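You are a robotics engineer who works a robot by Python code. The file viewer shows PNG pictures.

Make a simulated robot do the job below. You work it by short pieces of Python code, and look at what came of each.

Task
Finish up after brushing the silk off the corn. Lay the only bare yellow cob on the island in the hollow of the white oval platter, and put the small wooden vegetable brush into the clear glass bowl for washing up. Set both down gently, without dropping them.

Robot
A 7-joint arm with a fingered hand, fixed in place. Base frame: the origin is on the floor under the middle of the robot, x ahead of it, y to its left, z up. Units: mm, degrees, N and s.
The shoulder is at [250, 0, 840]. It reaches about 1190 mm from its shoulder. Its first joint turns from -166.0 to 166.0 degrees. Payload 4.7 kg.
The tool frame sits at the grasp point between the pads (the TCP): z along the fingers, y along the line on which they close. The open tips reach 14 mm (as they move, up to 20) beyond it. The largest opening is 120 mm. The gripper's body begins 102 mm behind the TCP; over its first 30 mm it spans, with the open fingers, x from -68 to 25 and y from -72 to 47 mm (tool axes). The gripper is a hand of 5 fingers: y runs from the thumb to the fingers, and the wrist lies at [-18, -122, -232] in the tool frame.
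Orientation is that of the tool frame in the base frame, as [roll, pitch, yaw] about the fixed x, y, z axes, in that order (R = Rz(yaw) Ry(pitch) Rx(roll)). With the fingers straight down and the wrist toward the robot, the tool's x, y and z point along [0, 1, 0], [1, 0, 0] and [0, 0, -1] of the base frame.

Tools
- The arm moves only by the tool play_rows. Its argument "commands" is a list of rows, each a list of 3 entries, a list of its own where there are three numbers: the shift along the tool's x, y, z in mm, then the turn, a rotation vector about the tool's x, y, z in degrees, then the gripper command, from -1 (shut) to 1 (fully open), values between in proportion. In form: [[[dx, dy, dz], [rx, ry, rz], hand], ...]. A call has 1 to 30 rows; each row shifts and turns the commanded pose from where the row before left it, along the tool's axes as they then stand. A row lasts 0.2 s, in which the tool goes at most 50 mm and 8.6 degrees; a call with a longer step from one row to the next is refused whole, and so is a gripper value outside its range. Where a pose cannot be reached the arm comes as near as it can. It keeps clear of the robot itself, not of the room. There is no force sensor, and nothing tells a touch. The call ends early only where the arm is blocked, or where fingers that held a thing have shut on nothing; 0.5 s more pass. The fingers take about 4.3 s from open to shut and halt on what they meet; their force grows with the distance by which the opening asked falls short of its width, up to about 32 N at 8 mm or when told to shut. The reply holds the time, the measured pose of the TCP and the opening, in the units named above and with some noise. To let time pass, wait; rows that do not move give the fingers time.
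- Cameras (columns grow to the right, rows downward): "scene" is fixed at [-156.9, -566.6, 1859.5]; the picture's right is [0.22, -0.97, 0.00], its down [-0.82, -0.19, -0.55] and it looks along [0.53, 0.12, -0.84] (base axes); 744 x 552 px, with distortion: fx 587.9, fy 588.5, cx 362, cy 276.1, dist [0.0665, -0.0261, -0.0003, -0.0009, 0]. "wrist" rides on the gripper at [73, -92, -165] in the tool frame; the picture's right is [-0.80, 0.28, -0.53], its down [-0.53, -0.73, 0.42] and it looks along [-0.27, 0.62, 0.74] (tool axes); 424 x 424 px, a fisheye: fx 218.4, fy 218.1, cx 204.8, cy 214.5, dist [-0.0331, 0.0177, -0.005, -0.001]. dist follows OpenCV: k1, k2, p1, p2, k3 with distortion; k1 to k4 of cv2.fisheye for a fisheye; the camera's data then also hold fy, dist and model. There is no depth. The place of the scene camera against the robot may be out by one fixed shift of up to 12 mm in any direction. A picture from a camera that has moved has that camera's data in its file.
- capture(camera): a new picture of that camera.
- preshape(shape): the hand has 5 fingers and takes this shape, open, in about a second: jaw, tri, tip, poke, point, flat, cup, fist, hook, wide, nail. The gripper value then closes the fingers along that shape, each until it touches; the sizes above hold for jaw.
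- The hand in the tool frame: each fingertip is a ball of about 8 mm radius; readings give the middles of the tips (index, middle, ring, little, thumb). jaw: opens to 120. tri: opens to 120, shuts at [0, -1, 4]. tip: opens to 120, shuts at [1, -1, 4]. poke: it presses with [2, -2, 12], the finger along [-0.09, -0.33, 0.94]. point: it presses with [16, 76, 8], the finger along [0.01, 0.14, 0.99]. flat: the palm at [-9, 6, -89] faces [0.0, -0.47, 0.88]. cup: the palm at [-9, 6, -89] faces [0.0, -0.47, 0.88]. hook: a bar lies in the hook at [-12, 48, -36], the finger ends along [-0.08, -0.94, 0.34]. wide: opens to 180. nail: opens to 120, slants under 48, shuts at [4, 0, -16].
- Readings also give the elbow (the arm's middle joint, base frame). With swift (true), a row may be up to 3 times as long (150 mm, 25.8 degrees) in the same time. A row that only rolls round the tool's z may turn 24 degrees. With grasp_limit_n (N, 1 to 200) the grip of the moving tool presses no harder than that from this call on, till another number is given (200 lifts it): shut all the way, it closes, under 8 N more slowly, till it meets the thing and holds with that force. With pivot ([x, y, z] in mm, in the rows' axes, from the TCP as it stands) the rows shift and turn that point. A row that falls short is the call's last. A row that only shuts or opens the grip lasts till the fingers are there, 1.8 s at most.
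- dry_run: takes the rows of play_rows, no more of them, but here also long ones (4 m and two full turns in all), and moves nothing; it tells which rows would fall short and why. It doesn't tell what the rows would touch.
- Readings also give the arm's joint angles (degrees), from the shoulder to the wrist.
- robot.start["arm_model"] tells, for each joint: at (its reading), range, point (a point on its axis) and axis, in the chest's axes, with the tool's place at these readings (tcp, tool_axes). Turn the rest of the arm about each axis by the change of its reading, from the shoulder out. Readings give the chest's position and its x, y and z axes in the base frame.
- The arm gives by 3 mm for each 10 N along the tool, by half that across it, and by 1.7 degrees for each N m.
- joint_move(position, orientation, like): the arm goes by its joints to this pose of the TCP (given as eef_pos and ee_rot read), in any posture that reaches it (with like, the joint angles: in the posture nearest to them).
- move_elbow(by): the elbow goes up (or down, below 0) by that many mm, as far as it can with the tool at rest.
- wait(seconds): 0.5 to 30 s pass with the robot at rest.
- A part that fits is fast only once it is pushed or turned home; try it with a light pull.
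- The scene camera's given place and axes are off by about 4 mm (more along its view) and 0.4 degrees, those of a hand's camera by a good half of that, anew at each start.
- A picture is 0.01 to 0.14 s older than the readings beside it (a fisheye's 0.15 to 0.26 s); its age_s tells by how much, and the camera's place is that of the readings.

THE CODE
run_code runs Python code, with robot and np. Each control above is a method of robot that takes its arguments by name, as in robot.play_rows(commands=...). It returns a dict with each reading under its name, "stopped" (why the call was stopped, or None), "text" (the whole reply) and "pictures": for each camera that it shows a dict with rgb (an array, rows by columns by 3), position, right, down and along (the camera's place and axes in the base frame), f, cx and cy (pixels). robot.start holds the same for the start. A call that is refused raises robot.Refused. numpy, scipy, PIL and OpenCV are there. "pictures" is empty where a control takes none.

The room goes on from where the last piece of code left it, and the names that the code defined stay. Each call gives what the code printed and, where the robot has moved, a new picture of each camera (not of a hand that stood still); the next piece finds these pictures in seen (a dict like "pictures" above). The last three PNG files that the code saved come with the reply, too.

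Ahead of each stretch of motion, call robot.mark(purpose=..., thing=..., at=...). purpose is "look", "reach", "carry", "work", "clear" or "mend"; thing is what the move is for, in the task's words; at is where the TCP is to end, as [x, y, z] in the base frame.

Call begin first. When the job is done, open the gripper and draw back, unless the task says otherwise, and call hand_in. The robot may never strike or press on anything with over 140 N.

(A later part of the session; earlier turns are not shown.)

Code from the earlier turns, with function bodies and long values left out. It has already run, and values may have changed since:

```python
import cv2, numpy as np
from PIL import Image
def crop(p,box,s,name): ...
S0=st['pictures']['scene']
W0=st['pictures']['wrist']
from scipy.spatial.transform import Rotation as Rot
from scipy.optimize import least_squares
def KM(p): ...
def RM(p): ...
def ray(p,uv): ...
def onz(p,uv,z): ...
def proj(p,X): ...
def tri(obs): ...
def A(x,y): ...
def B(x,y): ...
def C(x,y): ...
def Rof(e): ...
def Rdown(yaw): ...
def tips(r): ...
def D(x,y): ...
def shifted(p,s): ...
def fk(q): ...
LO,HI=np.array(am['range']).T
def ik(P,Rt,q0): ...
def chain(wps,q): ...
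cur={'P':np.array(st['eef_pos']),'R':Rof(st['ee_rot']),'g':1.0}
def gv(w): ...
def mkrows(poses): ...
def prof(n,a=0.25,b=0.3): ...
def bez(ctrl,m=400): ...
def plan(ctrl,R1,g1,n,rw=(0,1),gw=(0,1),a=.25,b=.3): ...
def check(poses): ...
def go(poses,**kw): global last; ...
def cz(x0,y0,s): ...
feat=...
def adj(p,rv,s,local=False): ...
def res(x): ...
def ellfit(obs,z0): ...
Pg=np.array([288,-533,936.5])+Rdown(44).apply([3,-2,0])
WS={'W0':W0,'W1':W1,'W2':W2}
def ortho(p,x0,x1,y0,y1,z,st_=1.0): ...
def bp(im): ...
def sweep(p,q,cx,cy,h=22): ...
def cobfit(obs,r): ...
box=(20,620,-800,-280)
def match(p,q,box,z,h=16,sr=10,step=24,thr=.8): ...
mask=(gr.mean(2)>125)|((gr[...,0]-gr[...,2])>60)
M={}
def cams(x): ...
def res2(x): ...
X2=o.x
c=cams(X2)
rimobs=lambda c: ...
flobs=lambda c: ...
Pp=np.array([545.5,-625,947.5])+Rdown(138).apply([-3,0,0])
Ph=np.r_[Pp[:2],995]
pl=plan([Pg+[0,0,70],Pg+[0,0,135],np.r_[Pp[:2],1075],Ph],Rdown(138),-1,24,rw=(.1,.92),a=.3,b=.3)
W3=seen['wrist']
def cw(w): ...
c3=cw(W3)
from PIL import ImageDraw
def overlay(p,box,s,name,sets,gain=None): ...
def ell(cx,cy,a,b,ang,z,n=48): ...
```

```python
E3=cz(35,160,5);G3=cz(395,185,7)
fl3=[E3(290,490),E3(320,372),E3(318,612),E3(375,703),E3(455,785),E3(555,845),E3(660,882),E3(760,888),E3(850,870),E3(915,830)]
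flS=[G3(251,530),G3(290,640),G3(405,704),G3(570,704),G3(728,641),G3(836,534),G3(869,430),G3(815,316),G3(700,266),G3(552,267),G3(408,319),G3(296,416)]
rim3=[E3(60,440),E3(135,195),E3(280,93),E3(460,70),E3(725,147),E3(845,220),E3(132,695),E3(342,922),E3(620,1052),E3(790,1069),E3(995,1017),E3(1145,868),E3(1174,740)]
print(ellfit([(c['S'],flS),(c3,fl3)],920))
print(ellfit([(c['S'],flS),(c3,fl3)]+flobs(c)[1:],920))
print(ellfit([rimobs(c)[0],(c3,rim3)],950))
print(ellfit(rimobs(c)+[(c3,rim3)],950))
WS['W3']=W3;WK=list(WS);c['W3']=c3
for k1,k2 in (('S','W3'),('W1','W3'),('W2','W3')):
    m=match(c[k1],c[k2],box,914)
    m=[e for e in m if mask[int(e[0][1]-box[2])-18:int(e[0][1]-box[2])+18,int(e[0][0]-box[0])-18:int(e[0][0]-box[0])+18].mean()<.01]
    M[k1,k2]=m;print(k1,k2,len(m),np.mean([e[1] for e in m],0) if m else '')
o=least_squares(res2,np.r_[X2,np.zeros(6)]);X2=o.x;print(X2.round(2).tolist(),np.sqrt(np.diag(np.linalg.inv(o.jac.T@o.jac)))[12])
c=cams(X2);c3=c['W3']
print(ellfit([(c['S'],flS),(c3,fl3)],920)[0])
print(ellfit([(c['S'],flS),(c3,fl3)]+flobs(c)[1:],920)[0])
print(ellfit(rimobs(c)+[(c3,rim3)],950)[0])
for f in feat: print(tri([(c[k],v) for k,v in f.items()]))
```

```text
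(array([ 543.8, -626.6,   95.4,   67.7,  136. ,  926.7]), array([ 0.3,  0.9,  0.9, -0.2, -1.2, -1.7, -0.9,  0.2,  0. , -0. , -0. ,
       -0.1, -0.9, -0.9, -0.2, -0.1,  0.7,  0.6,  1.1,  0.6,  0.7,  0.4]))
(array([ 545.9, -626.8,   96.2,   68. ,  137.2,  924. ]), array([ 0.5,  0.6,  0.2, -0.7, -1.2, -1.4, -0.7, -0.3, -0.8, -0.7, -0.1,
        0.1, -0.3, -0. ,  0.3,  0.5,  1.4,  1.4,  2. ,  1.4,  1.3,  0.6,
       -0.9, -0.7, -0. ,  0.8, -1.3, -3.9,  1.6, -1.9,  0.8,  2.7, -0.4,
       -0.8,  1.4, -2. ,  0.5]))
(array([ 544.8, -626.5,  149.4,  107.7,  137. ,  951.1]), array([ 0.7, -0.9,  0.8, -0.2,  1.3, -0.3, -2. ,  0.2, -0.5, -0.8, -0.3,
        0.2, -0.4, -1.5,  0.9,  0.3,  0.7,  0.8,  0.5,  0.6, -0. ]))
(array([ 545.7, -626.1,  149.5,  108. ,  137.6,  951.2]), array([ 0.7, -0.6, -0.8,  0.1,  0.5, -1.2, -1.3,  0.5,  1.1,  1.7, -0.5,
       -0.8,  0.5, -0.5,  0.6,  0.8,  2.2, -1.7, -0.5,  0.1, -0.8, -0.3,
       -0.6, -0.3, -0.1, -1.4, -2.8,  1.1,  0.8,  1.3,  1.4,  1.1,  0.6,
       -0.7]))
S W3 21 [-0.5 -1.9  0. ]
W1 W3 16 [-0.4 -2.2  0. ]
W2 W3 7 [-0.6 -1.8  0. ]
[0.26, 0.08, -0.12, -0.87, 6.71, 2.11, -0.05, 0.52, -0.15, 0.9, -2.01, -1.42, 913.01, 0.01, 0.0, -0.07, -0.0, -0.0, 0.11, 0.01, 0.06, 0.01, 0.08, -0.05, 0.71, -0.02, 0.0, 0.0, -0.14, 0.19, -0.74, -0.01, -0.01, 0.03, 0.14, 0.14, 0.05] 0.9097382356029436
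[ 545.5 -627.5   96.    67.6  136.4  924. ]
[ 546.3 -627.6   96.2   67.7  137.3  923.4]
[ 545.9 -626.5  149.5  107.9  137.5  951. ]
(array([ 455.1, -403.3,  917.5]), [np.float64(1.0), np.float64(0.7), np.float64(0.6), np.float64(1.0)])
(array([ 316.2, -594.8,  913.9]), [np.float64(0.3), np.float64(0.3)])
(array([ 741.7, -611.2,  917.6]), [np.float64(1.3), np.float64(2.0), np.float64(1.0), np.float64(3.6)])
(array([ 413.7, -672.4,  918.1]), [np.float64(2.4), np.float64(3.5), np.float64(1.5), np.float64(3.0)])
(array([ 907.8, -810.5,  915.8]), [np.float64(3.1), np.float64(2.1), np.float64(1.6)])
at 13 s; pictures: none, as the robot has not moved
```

```python
Pp=np.array([547.2,-628.8,944.5])
pl=plan([Pp+[0,0,25],Pp],Rdown(138),-1,9,a=.2,b=.75)
go(pl)
```

```text
time_s: 15.4
eef_pos: [547.0, -628.7, 945.8]
ee_rot: [179.9, -0.2, 137.9]
grip_width: 36.0
shape: jaw
fingertips: [[5.7, 24.9, 5.0], [-12.8, 25.1, 3.7], [-32.5, 26.5, 0.0], [-51.3, 23.0, -13.8], [0.3, -30.0, 3.7]]
joint angles: [72.7, 32.7, 11.5, 52.9, 32.0, 102.0, -119.1]
elbow: [348.7, -318.4, 1189.3]
joints allow a turn about the tool's z of: [250.0, -20.0]
chest position: [250.2, -0.7, 839.7]
chest axes: [[1.0, 0.0, 0.0], [0.0, 1.0, 0.0001], [0.0, -0.0001, 1.0]]
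cmd [ 547.2 -628.8  944.5] stopped None
at 15 s; pictures: scene, wrist
```

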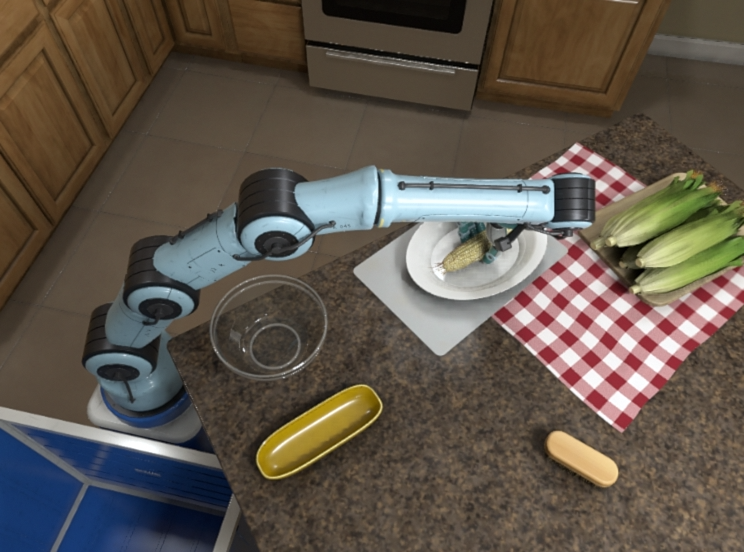

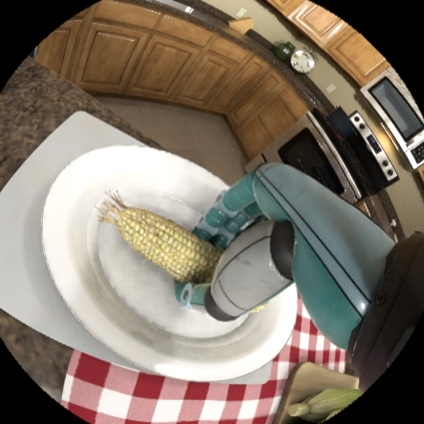

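```python
W4=seen['wrist'];S4=seen['scene'];r4=last
crop(W4,(85,170,285,340),6,'b.png')
overlay(cw(W4),(35,135,305,390),4,'a.png',[(ell(545.9,-626.5,149.5,107.9,137.5,951),'blue'),(ell(546,-627.5,96,67.7,137,924,24),'red')],gain=(130,255))
crop(S4,(395,185,555,310),7,'c.png')
g3=cv2.cvtColor(W3['rgb'],cv2.COLOR_RGB2GRAY);g4=cv2.cvtColor(W4['rgb'],cv2.COLOR_RGB2GRAY)
def shift(a,b,x,y,h=10):
    A_=cv2.resize(a,None,fx=5,fy=5,interpolation=cv2.INTER_CUBIC);B_=cv2.resize(b,None,fx=5,fy=5,interpolation=cv2.INTER_CUBIC)
    x*=5;y*=5;h*=5;m=cv2.matchTemplate(B_[y-h-20:y+h+20,x-h-20:x+h+20],A_[y-h:y+h,x-h:x+h],cv2.TM_CCOEFF_NORMED);j,i=np.unravel_index(m.argmax(),m.shape);return (i-20)/5,(j-20)/5,m.max()
for xy in [(135,227),(155,240),(175,248),(195,260)]: print(shift(g3,g4,*xy))
```

```text
(np.float64(-0.6), np.float64(-0.8), np.float32(0.8373696))
(np.float64(-1.2), np.float64(-0.8), np.float32(0.83214074))
(np.float64(-1.0), np.float64(-0.8), np.float32(0.80623424))
(np.float64(-0.8), np.float64(-0.8), np.float32(0.8839874))
at 15 s; pictures: b.png, a.png, c.png
```

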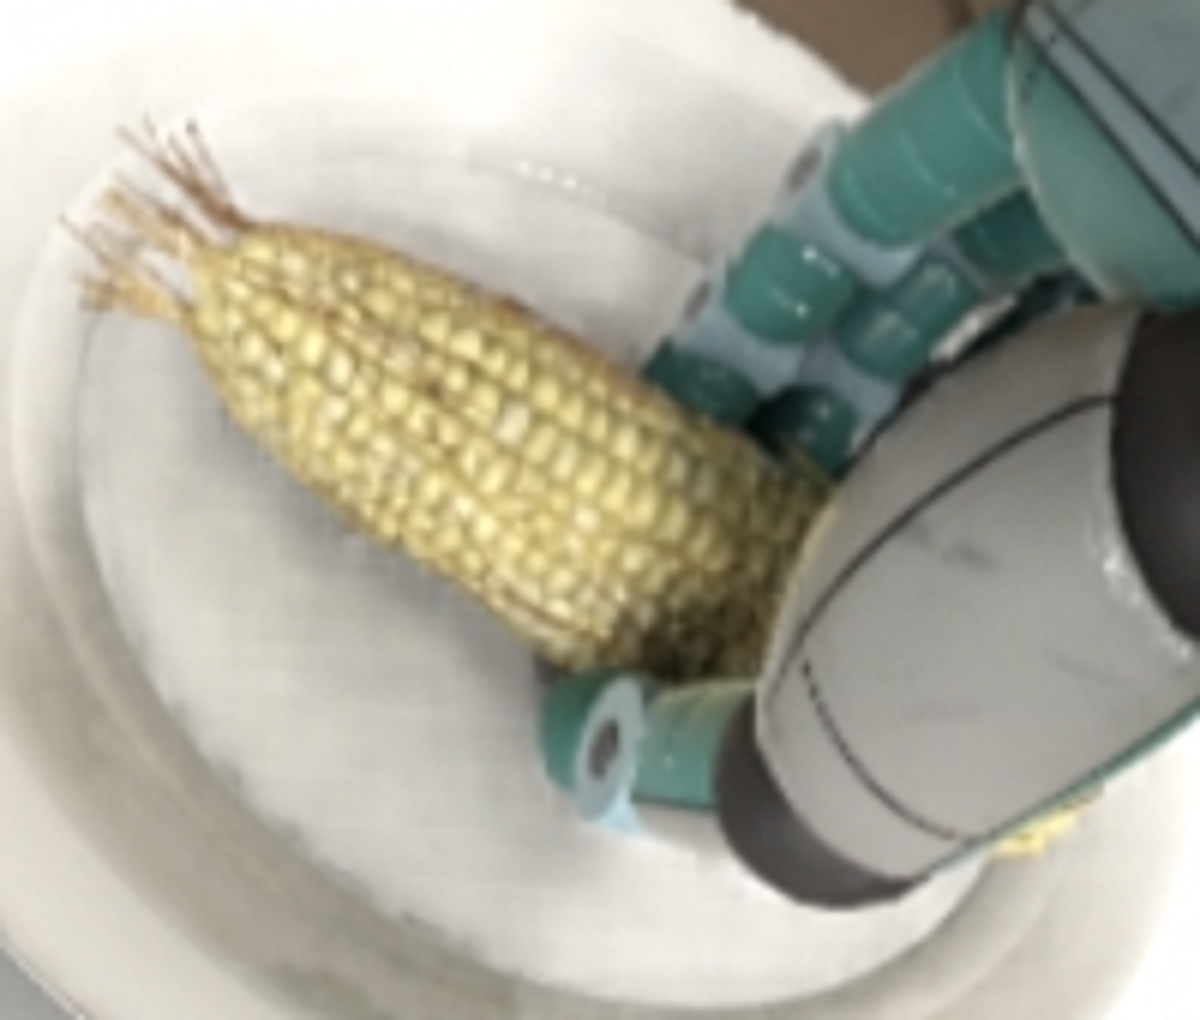

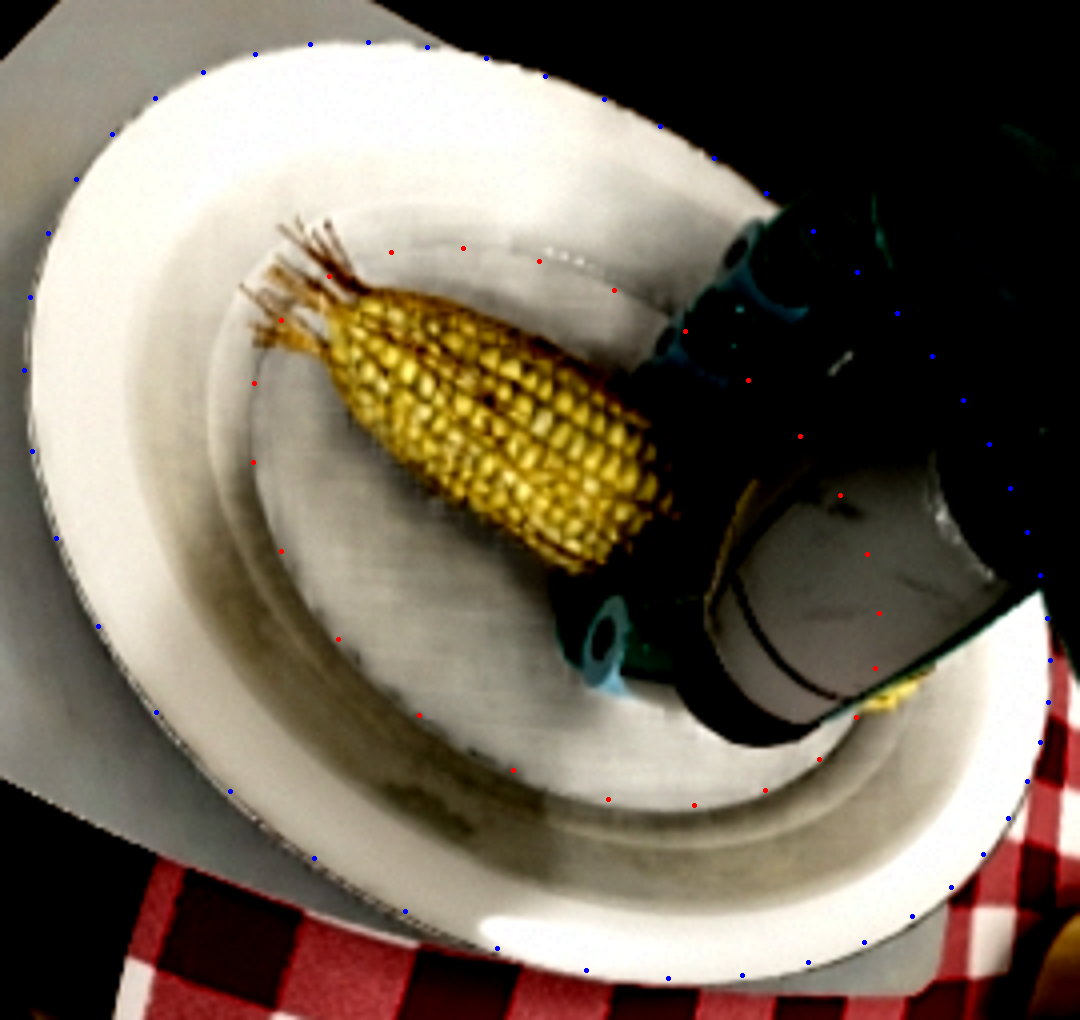

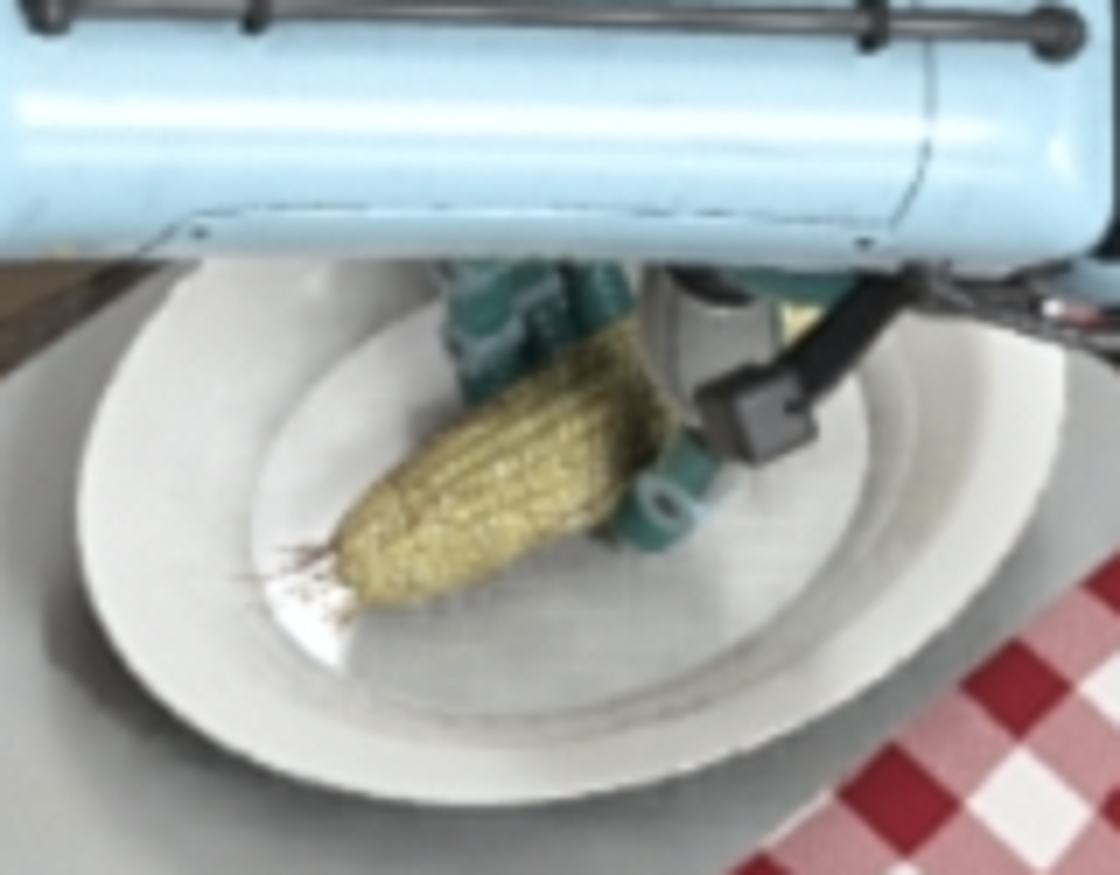

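```python
def brushS(h):
    rgb=S0['rgb'].astype(float);big=cv2.resize(rgb[400:510,520:650],None,fx=7,fy=7,interpolation=cv2.INTER_CUBIC)
    m=((big[...,0]>185)&(big[...,0]-big[...,2]>55)&(big[...,1]-big[...,2]>30)).astype(np.uint8)
    cs,_=cv2.findContours(m,cv2.RETR_EXTERNAL,cv2.CHAIN_APPROX_NONE);cn=max(cs,key=cv2.contourArea).reshape(-1,2)
    uv=np.array([B(*p) for p in cn]);X=onz(c['S'],uv,h)
    return cv2.minAreaRect(X[:,:2].astype(np.float32)),uv
for h in (940,948,956): print(h,brushS(h)[0])
(bx,by),_,_=brushS(948)[0]
Pbh=np.array([bx,by,1015])+Rdown(67).apply([6,0,0]);print(Pbh)
pl_rel=[(Pp,Rdown(138),gv(70))]
sv=dict(cur);cur['g']=gv(70)
pl2=plan([Pp+[0,0,80],Pp+[0,0,150],np.r_[Pbh[:2],1090],Pbh],Rdown(67),gv(70),19,rw=(.15,.92),a=.3,b=.3)
cur.update(sv)
for p,r,g in pl2: print(p,r.as_euler('xyz',degrees=True)[2].round(1))
d=check(pl_rel+pl2)
```

```text
940 ((183.5989227294922, -832.941650390625), (108.23138427734375, 42.87017059326172), 69.95550537109375)
948 ((180.63568115234375, -830.571533203125), (107.29190063476562, 42.49802017211914), 69.95548248291016)
956 ((177.67247009277344, -828.2012329101562), (106.35236358642578, 42.12588882446289), 69.95549774169922)
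[ 183. -825. 1015.]
[ 547.2 -628.8  947.8] 138.0
[ 547.1 -628.9  957.6] 138.0
[ 546.1 -629.4  974. ] 138.0
[ 540.9 -632.2  996.2] 138.0
[ 525.9 -640.3 1020.1] 136.6
[ 499.5 -654.5 1040. ] 130.0
[ 468.6 -671.2 1052.9] 123.0
[ 436.4 -688.5 1061. ] 116.1
[ 403.7 -706.1 1065.8] 109.2
[ 370.8 -723.8 1068.2] 102.3
[ 337.9 -741.6 1068.4] 95.3
[ 304.9 -759.3 1066.7] 88.4
[ 272.1 -777.  1062.6] 81.5
[ 240.9 -793.9 1056.1] 74.8
[ 215.9 -807.3 1047.7] 69.3
[ 197.7 -817.1 1037.9] 67.0
[ 186.8 -823.  1027.2] 67.0
[ 183.2 -824.9 1018.3] 67.0
[ 183. -825. 1015.] 67.0
max step 37.449402930233724 6.924695857502208
every row is in reach
fingertips at the last pose, as now bent (base frame): [[209.0, -829.0, 1011.0], [201.0, -846.0, 1012.0], [195.0, -864.0, 1016.0], [184.0, -881.0, 1030.0], [156.0, -813.0, 1013.0]]
at 15 s; pictures: scene, wrist
```

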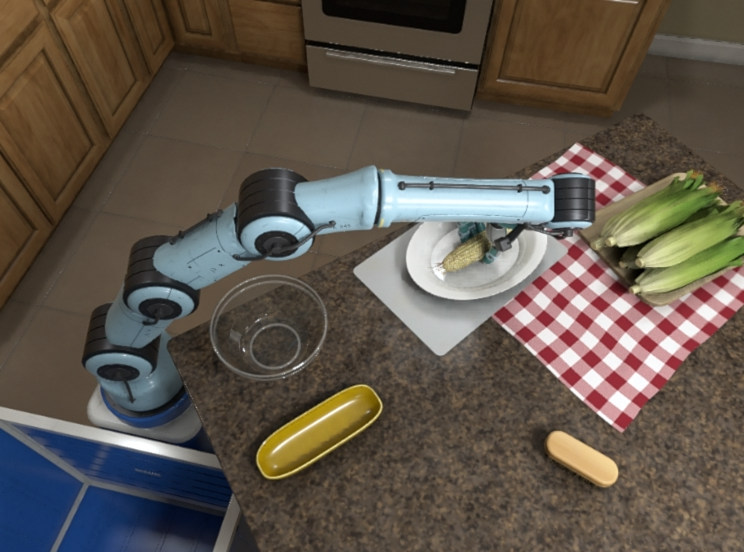

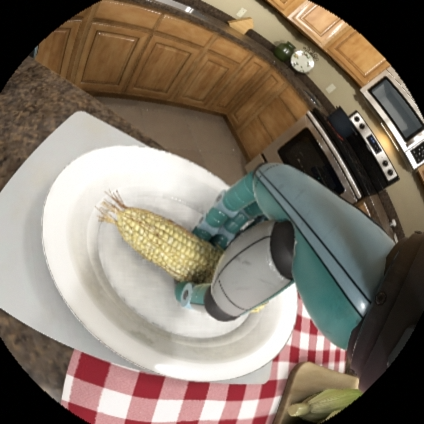

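```python
robot.mark(purpose="clear",thing="bare yellow cob",at=Pp.round(1).tolist())
r=go(pl_rel)
if r['grip_width']>60:
    robot.mark(purpose="reach",thing="small wooden vegetable brush",at=[183,-825,942])
    pl2=plan([Pp+[0,0,80],Pp+[0,0,150],np.r_[Pbh[:2],1090],Pbh],Rdown(70),gv(70),19,rw=(.15,.92),a=.3,b=.3)
    go(pl2)
```

```text
time_s: 17.1
eef_pos: [547.3, -628.2, 945.2]
ee_rot: [-180.0, -0.3, 137.9]
grip_width: 70.0
shape: jaw
fingertips: [[6.5, 42.8, 6.0], [-12.5, 43.5, 4.6], [-31.9, 44.0, -0.3], [-51.5, 46.8, -13.6], [-0.6, -44.6, 3.7]]
joint angles: [72.6, 32.8, 11.6, 52.9, 31.9, 101.9, -119.1]
elbow: [349.0, -318.1, 1189.2]
joints allow a turn about the tool's z of: [250.0, -20.0]
chest position: [250.3, -0.8, 839.7]
chest axes: [[1.0, 0.0, -0.0001], [0.0, 1.0, 0.0002], [0.0001, -0.0002, 1.0]]
cmd [ 547.2 -628.8  944.5] stopped None
time_s: 18.8
eef_pos: [533.1, -634.4, 1007.5]
ee_rot: [-180.0, 0.1, 137.3]
grip_width: 70.0
shape: jaw
fingertips: [[6.5, 42.8, 6.0], [-12.5, 43.5, 4.6], [-31.9, 44.0, -0.3], [-51.5, 46.8, -13.6], [0.0, -43.8, 4.4]]
joint angles: [73.9, 35.1, 7.2, 46.8, 33.0, 108.9, -115.3]
elbow: [344.5, -321.7, 1191.2]
joints allow a turn about the tool's z of: [240.0, -10.0]
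chest position: [250.4, -0.6, 839.7]
chest axes: [[1.0, 0.0001, -0.0002], [-0.0001, 1.0, 0.0], [0.0002, 0.0, 1.0]]
stopped in row 7: the arm was blocked; the commanded pose is now the measured one
cmd [ 183. -825. 1015.] stopped stopped in row 7: the arm was blocked; the commanded pose is now the measured one
at 19 s; pictures: scene, wrist
```

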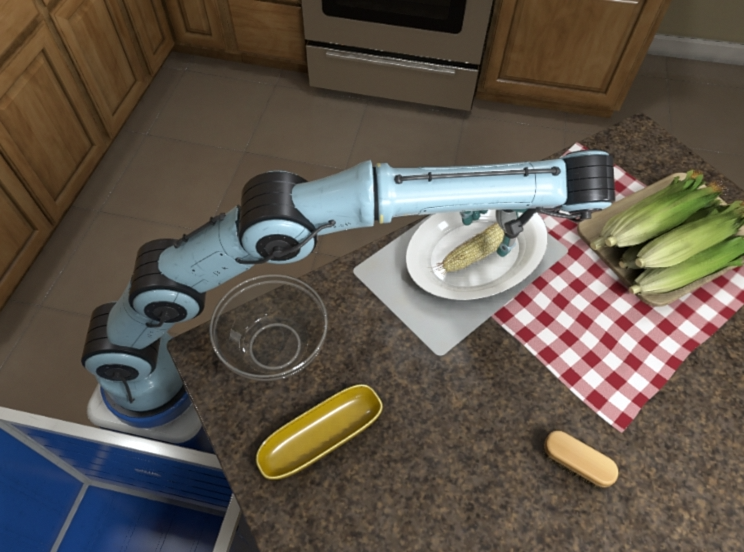

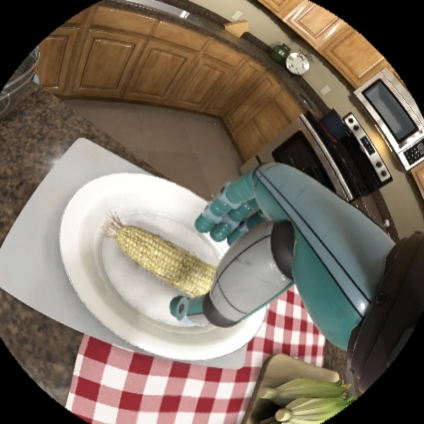

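```python
r5=last;W5=seen['wrist'];S5=seen['scene']
cur['P']=np.array(r5['eef_pos']);cur['R']=Rof(r5['ee_rot']);cur['g']=gv(70)
def go(poses,**kw):
    global last
    last=robot.play_rows(commands=mkrows(poses),**kw)
    cur['P'],cur['R'],cur['g']=np.array(poses[-1][0]),poses[-1][1],poses[-1][2]
    if last['stopped']: cur['P']=np.array(last['eef_pos']);cur['R']=Rof(last['ee_rot'])
    print(last['text']);print('cmd',cur['P'],'stopped',last['stopped']);return last
def trace(poses,q):
    q=np.array(q,float)
    for p,r,g in poses:
        q,e=ik(p,r,q);pts=fk(q)[2];print(p,r.as_euler('xyz',degrees=True)[2].round(1),q,round(e,1),pts[5])
trace(pl2[:10],r4['joint angles'])
print('now',fk(r5['joint angles'])[2])
pl3=plan([[430,-690,1018],[270,-780,1025],Pbh],Rdown(70),gv(70),17,rw=(0,.75),a=.35,b=.3)
trace(pl3,r5['joint angles'])
crop(S5,(420,110,680,310),5,'a.png')
d=check(pl3)
```

```text
[ 547.2 -628.8  947.8] 138.0 [  72.6   32.7   11.4   52.8   32.   102.  -119.2] 0.0 [ 478.5 -731.8 1180. ]
[ 547.1 -628.9  957.6] 138.0 [  72.7   33.    10.8   52.    32.1  103.  -118.6] 0.0 [ 478.4 -731.8 1189.9]
[ 546.1 -629.4  974. ] 138.0 [  72.7   33.5    9.7   50.5   32.3  104.8 -117.5] 0.0 [ 477.3 -732.4 1206.3]
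[ 540.9 -632.2  996.2] 138.0 [  73.2   34.7    8.    48.    32.7  107.6 -116.2] 0.0 [ 472.2 -735.2 1228.4]
[ 525.9 -640.3 1020.1] 136.7 [  74.5   36.3    5.9   44.9   33.3  110.6 -114.2] 0.0 [ 454.9 -741.6 1252.4]
[ 499.5 -654.5 1040. ] 130.3 [  77.3   36.8    4.6   43.3   34.7  110.6 -109.6] 0.0 [ 417.6 -747.3 1272.3]
[ 468.6 -671.2 1052.9] 123.7 [  80.5   37.5    3.5   41.8   35.8  110.1 -105.4] 0.0 [ 376.5 -753.9 1285.1]
[ 436.4 -688.5 1061. ] 117.0 [  83.6   38.4    2.7   40.4   36.6  109.1 -101.5] 0.0 [ 335.4 -760.1 1293.2]
[ 403.7 -706.1 1065.8] 110.4 [ 86.6  39.4   1.9  39.   37.2 108.  -97.8] 0.0 [ 295.2 -765.6 1298.1]
[ 370.8 -723.8 1068.2] 103.8 [ 89.5  40.7   1.1  37.4  37.7 106.6 -94.1] 0.0 [ 256.1 -770.4 1300.4]
now [[ 249.9    0.   680.1]
 [ 249.9   -0.   840.1]
 [ 288.8 -134.7 1039.5]
 [ 343.  -322.6 1191.2]
 [ 381.1 -454.9 1235.9]
 [ 462.6 -737.3 1240.5]
 [ 491.3 -706.3 1184.6]]
[ 530.5 -635.8 1007.8] 136.6 [  74.1   34.7    7.4   47.2   33.1  108.4 -115.1] 0.0 [ 459.1 -736.8 1240. ]
[ 522.9 -639.9 1008.5] 134.7 [  75.    34.5    7.5   47.5   33.4  107.7 -114.2] 0.0 [ 448.  -738.5 1240.8]
[ 510.1 -646.9 1009.7] 131.4 [  76.4   34.1    7.6   47.9   33.8  106.6 -112.6] 0.0 [ 429.7 -741.  1242. ]
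[ 492.1 -656.6 1011.2] 126.8 [  78.3   33.6    7.7   48.3   34.4  105.  -110.3] 0.0 [ 404.5 -744.  1243.5]
[ 469.1 -669.2 1013. ] 120.9 [  80.6   33.1    7.8   48.8   35.1  102.9 -107.4] 0.0 [ 372.9 -747.2 1245.3]
[ 441.  -684.7 1014.9] 113.6 [  83.5   32.7    7.9   49.2   35.8  100.4 -103.7] 0.0 [ 335.8 -750.  1247.1]
[ 410.5 -701.4 1016.6] 105.8 [ 86.4  32.5   7.9  49.3  36.4  97.5 -99.6] 0.0 [ 297.5 -751.8 1248.8]
[ 380.1 -718.2 1018. ] 98.0 [ 89.1  32.5   7.8  49.3  36.8  94.6 -95.5] 0.0 [ 261.2 -752.8 1250.2]
[ 349.6 -735.  1019. ] 90.2 [ 91.7  32.6   7.7  49.   37.   91.7 -91.2] 0.0 [ 227.2 -753.1 1251.2]
[ 319.2 -751.7 1019.6] 82.4 [ 94.1  33.    7.5  48.6  36.9  88.6 -86.7] 0.0 [ 195.4 -753.1 1251.9]
[ 288.7 -768.4 1019.8] 74.6 [ 96.4  33.6   7.2  47.9  36.6  85.6 -82. ] 0.0 [ 165.8 -753.  1252.1]
[ 258.1 -785.  1019.5] 70.0 [ 98.5  36.    6.1  45.3  36.3  85.2 -79.2] 0.0 [ 136.9 -760.  1251.7]
[ 231.1 -799.6 1018.6] 70.0 [100.2  40.7   3.9  40.1  36.4  88.4 -79. ] 0.0 [ 109.9 -774.5 1250.9]
[ 210.1 -810.8 1017.4] 70.0 [101.6  45.1   1.7  35.2  36.5  91.3 -78.5] 0.0 [  88.9 -785.7 1249.7]
[ 195.  -818.8 1016.2] 70.0 [102.5  49.   -0.3  30.9  36.7  93.8 -77.8] 0.0 [  73.8 -793.7 1248.5]
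[ 186.  -823.5 1015.3] 70.0 [103.   51.9  -1.9  27.8  36.9  95.6 -77.1] 0.0 [  64.8 -798.4 1247.6]
[ 183. -825. 1015.] 70.0 [103.2  53.   -2.5  26.5  37.   96.3 -76.8] 0.0 [  61.8 -800.  1247.3]
max step 34.7821721736571 7.81909475259098
every row is in reach
fingertips at the last pose, as now bent (base frame): [[226.0, -834.0, 1011.0], [219.0, -853.0, 1011.0], [214.0, -871.0, 1016.0], [210.0, -890.0, 1030.0], [142.0, -811.0, 1012.0]]
at 19 s; pictures: scene, wrist, a.png
```

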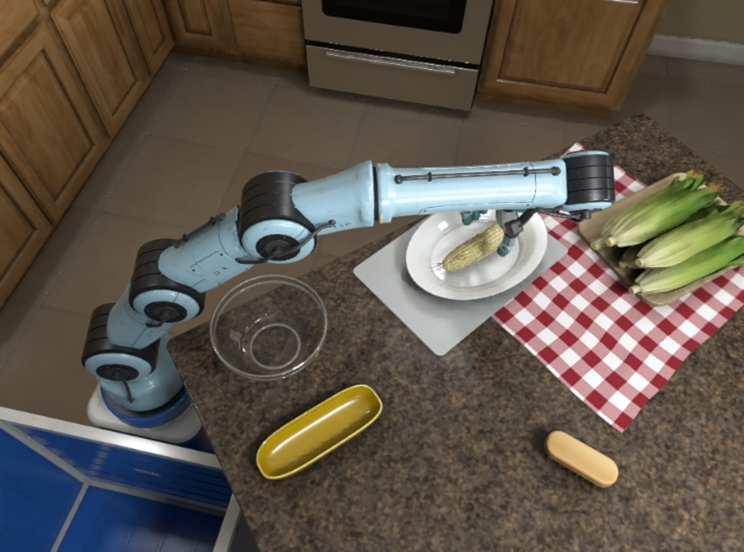

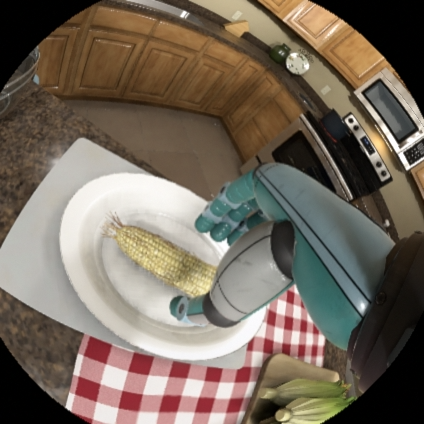

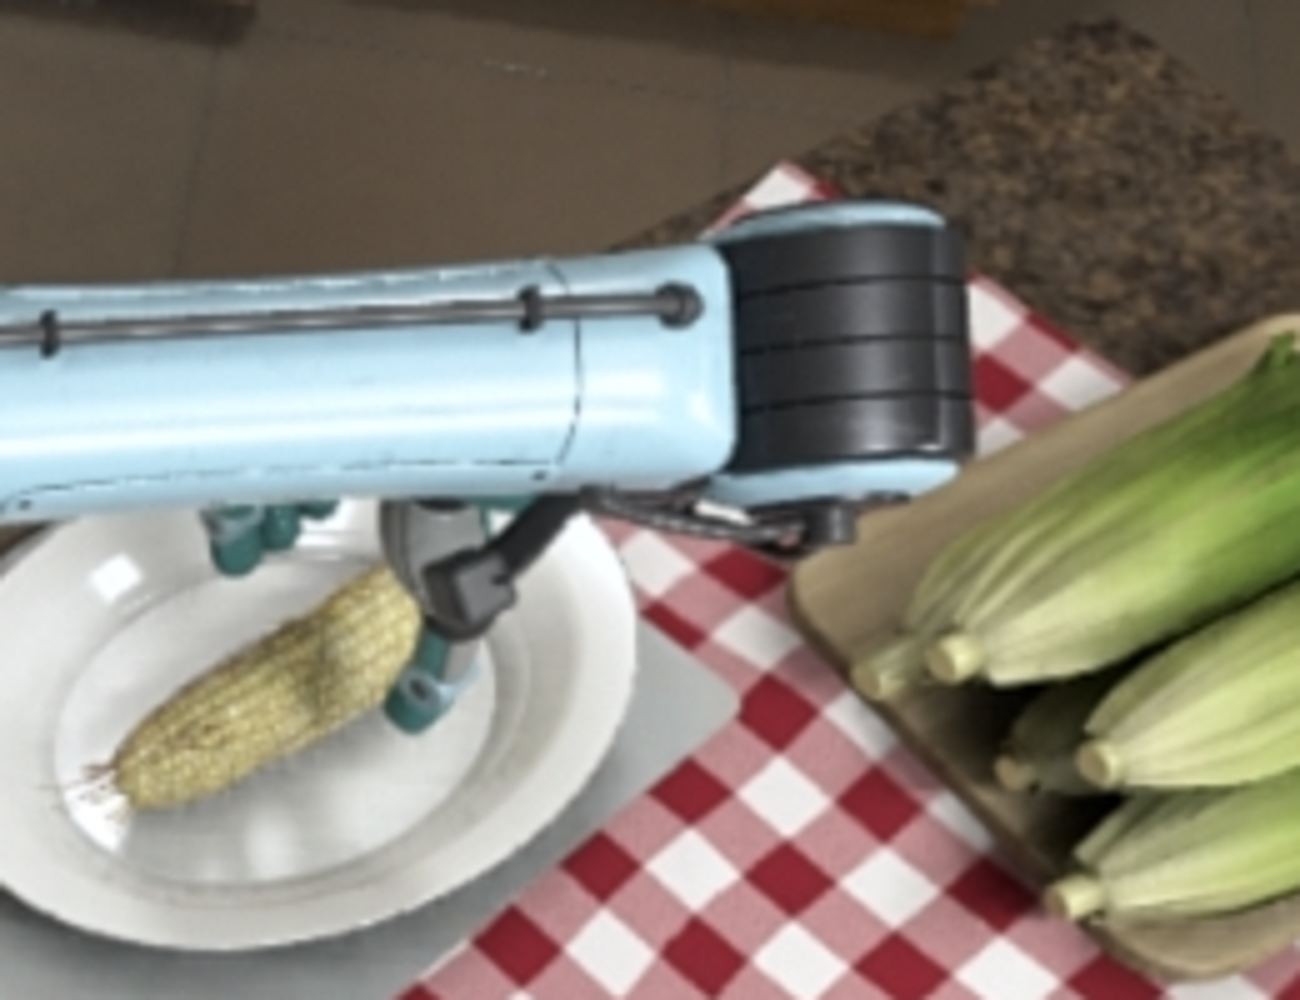

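```python
robot.mark(purpose="reach",thing="small wooden vegetable brush",at=[183,-825,942])
pl3=plan([[430,-690,1018],[270,-780,1025],Pbh],Rdown(70),gv(70),21,rw=(0,.85),a=.35,b=.3)
go(pl3)
```

```text
time_s: 20.3
eef_pos: [517.7, -643.7, 1010.6]
ee_rot: [-179.8, -0.1, 133.2]
grip_width: 70.0
shape: jaw
fingertips: [[6.5, 42.8, 6.0], [-12.5, 43.5, 4.6], [-31.9, 44.0, -0.3], [-51.5, 46.8, -13.6], [0.0, -43.8, 4.4]]
joint angles: [75.6, 34.7, 7.2, 47.1, 33.5, 107.5, -113.1]
elbow: [334.8, -323.6, 1194.6]
joints allow a turn about the tool's z of: [230.0, -10.0]
chest position: [251.2, 2.0, 838.8]
chest axes: [[1.0, 0.0004, -0.0013], [-0.0004, 1.0, -0.0006], [0.0013, 0.0006, 1.0]]
stopped in row 5: the arm was blocked; the commanded pose is now the measured one
cmd [ 517.7 -643.7 1010.6] stopped stopped in row 5: the arm was blocked; the commanded pose is now the measured one
at 20 s; pictures: scene, wrist
```

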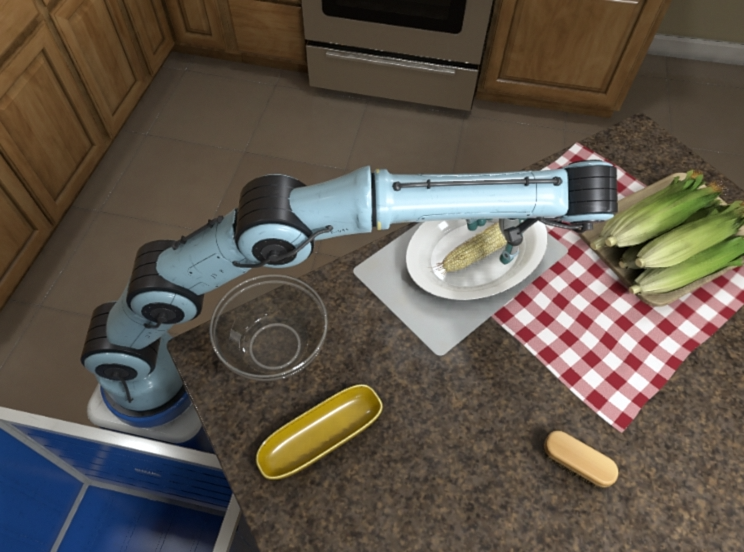

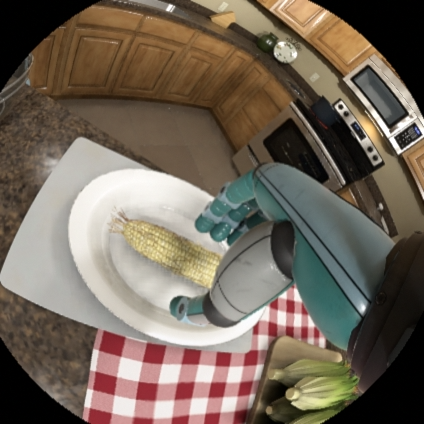

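```python
r6=last;S6=seen['scene']
rr=robot.capture(camera='scene');print(rr['text'])
def cs(s): return adj(s,X2[0:3],X2[3:6])
crop(S0,(130,300,250,420),8,'a.png')
q6=np.array(r6['joint angles']);pts=fk(q6)[2]
overlay(cs(S6),(60,200,280,420),5,'b.png',[(np.linspace(pts[1],pts[2],10),'red'),(np.linspace(pts[2],pts[3],10),'yellow')])
print(onz(c['S'],[(167,342),(258,550),(300,275),(640,113)],913))
def ikj2(P,Rt,q0,j2):
    def f(q):
        p,Rm,_=fk(q); return np.r_[p-P,Rot.from_matrix(Rm@Rt.as_matrix().T).as_rotvec()*300,(q-q0)*0.002,(q[1]-j2)*20]
    o=least_squares(f,np.clip(q0,LO+.1,HI-.1),bounds=(LO,HI)); return o.x,np.linalg.norm(o.fun[:6])
q=q6
for j2 in (45,40,35,30,25,20,15,10,5):
    q,e=ikj2(cur['P'],cur['R'],q,j2);print(j2,q,round(e,1),fk(q)[2][3])
crop(W0,(0,290,130,424),8,'c.png')
```

```text
taken
[[ 234.6 -115.6  913. ]
 [ -50.8 -381.9  913. ]
 [ 425.3 -305.6  913. ]
 [1034.7 -949.7  913. ]]
45 [  75.5   45.   -14.7   59.8   33.2  106.7 -113.7] 0.0 [ 333.2 -321.7 1201.4]
40 [  75.5   40.    -4.7   54.8   33.2  106.7 -113.7] 0.0 [ 333.2 -321.7 1201.3]
35 [  75.5   35.     6.4   47.8   33.4  107.5 -113.1] 0.0 [ 333.3 -322.4 1194.5]
30 [  75.5   30.    19.7   37.    33.8  109.5 -111.7] 0.0 [ 334.  -324.7 1176.3]
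25 [  75.5   25.    39.6   15.5   35.3  114.6 -107.8] 3.4 [ 335.3 -330.8 1127. ]
20 [  75.6   20.1   45.3   15.5   35.1  112.5 -108.7] 16.5 [ 330.2 -313.2 1131.7]
15 [  75.7   15.2   50.8   15.5   34.8  110.3 -109.5] 30.4 [ 324.9 -294.8 1135.3]
10 [  75.8   10.3   56.2   15.5   34.7  108.2 -110.2] 44.9 [ 319.5 -275.8 1137.8]
5 [  75.9    5.5   61.4   15.5   34.5  106.2 -110.8] 59.9 [ 314.1 -256.3 1139.2]
at 20 s; pictures: a.png, b.png, c.png
```

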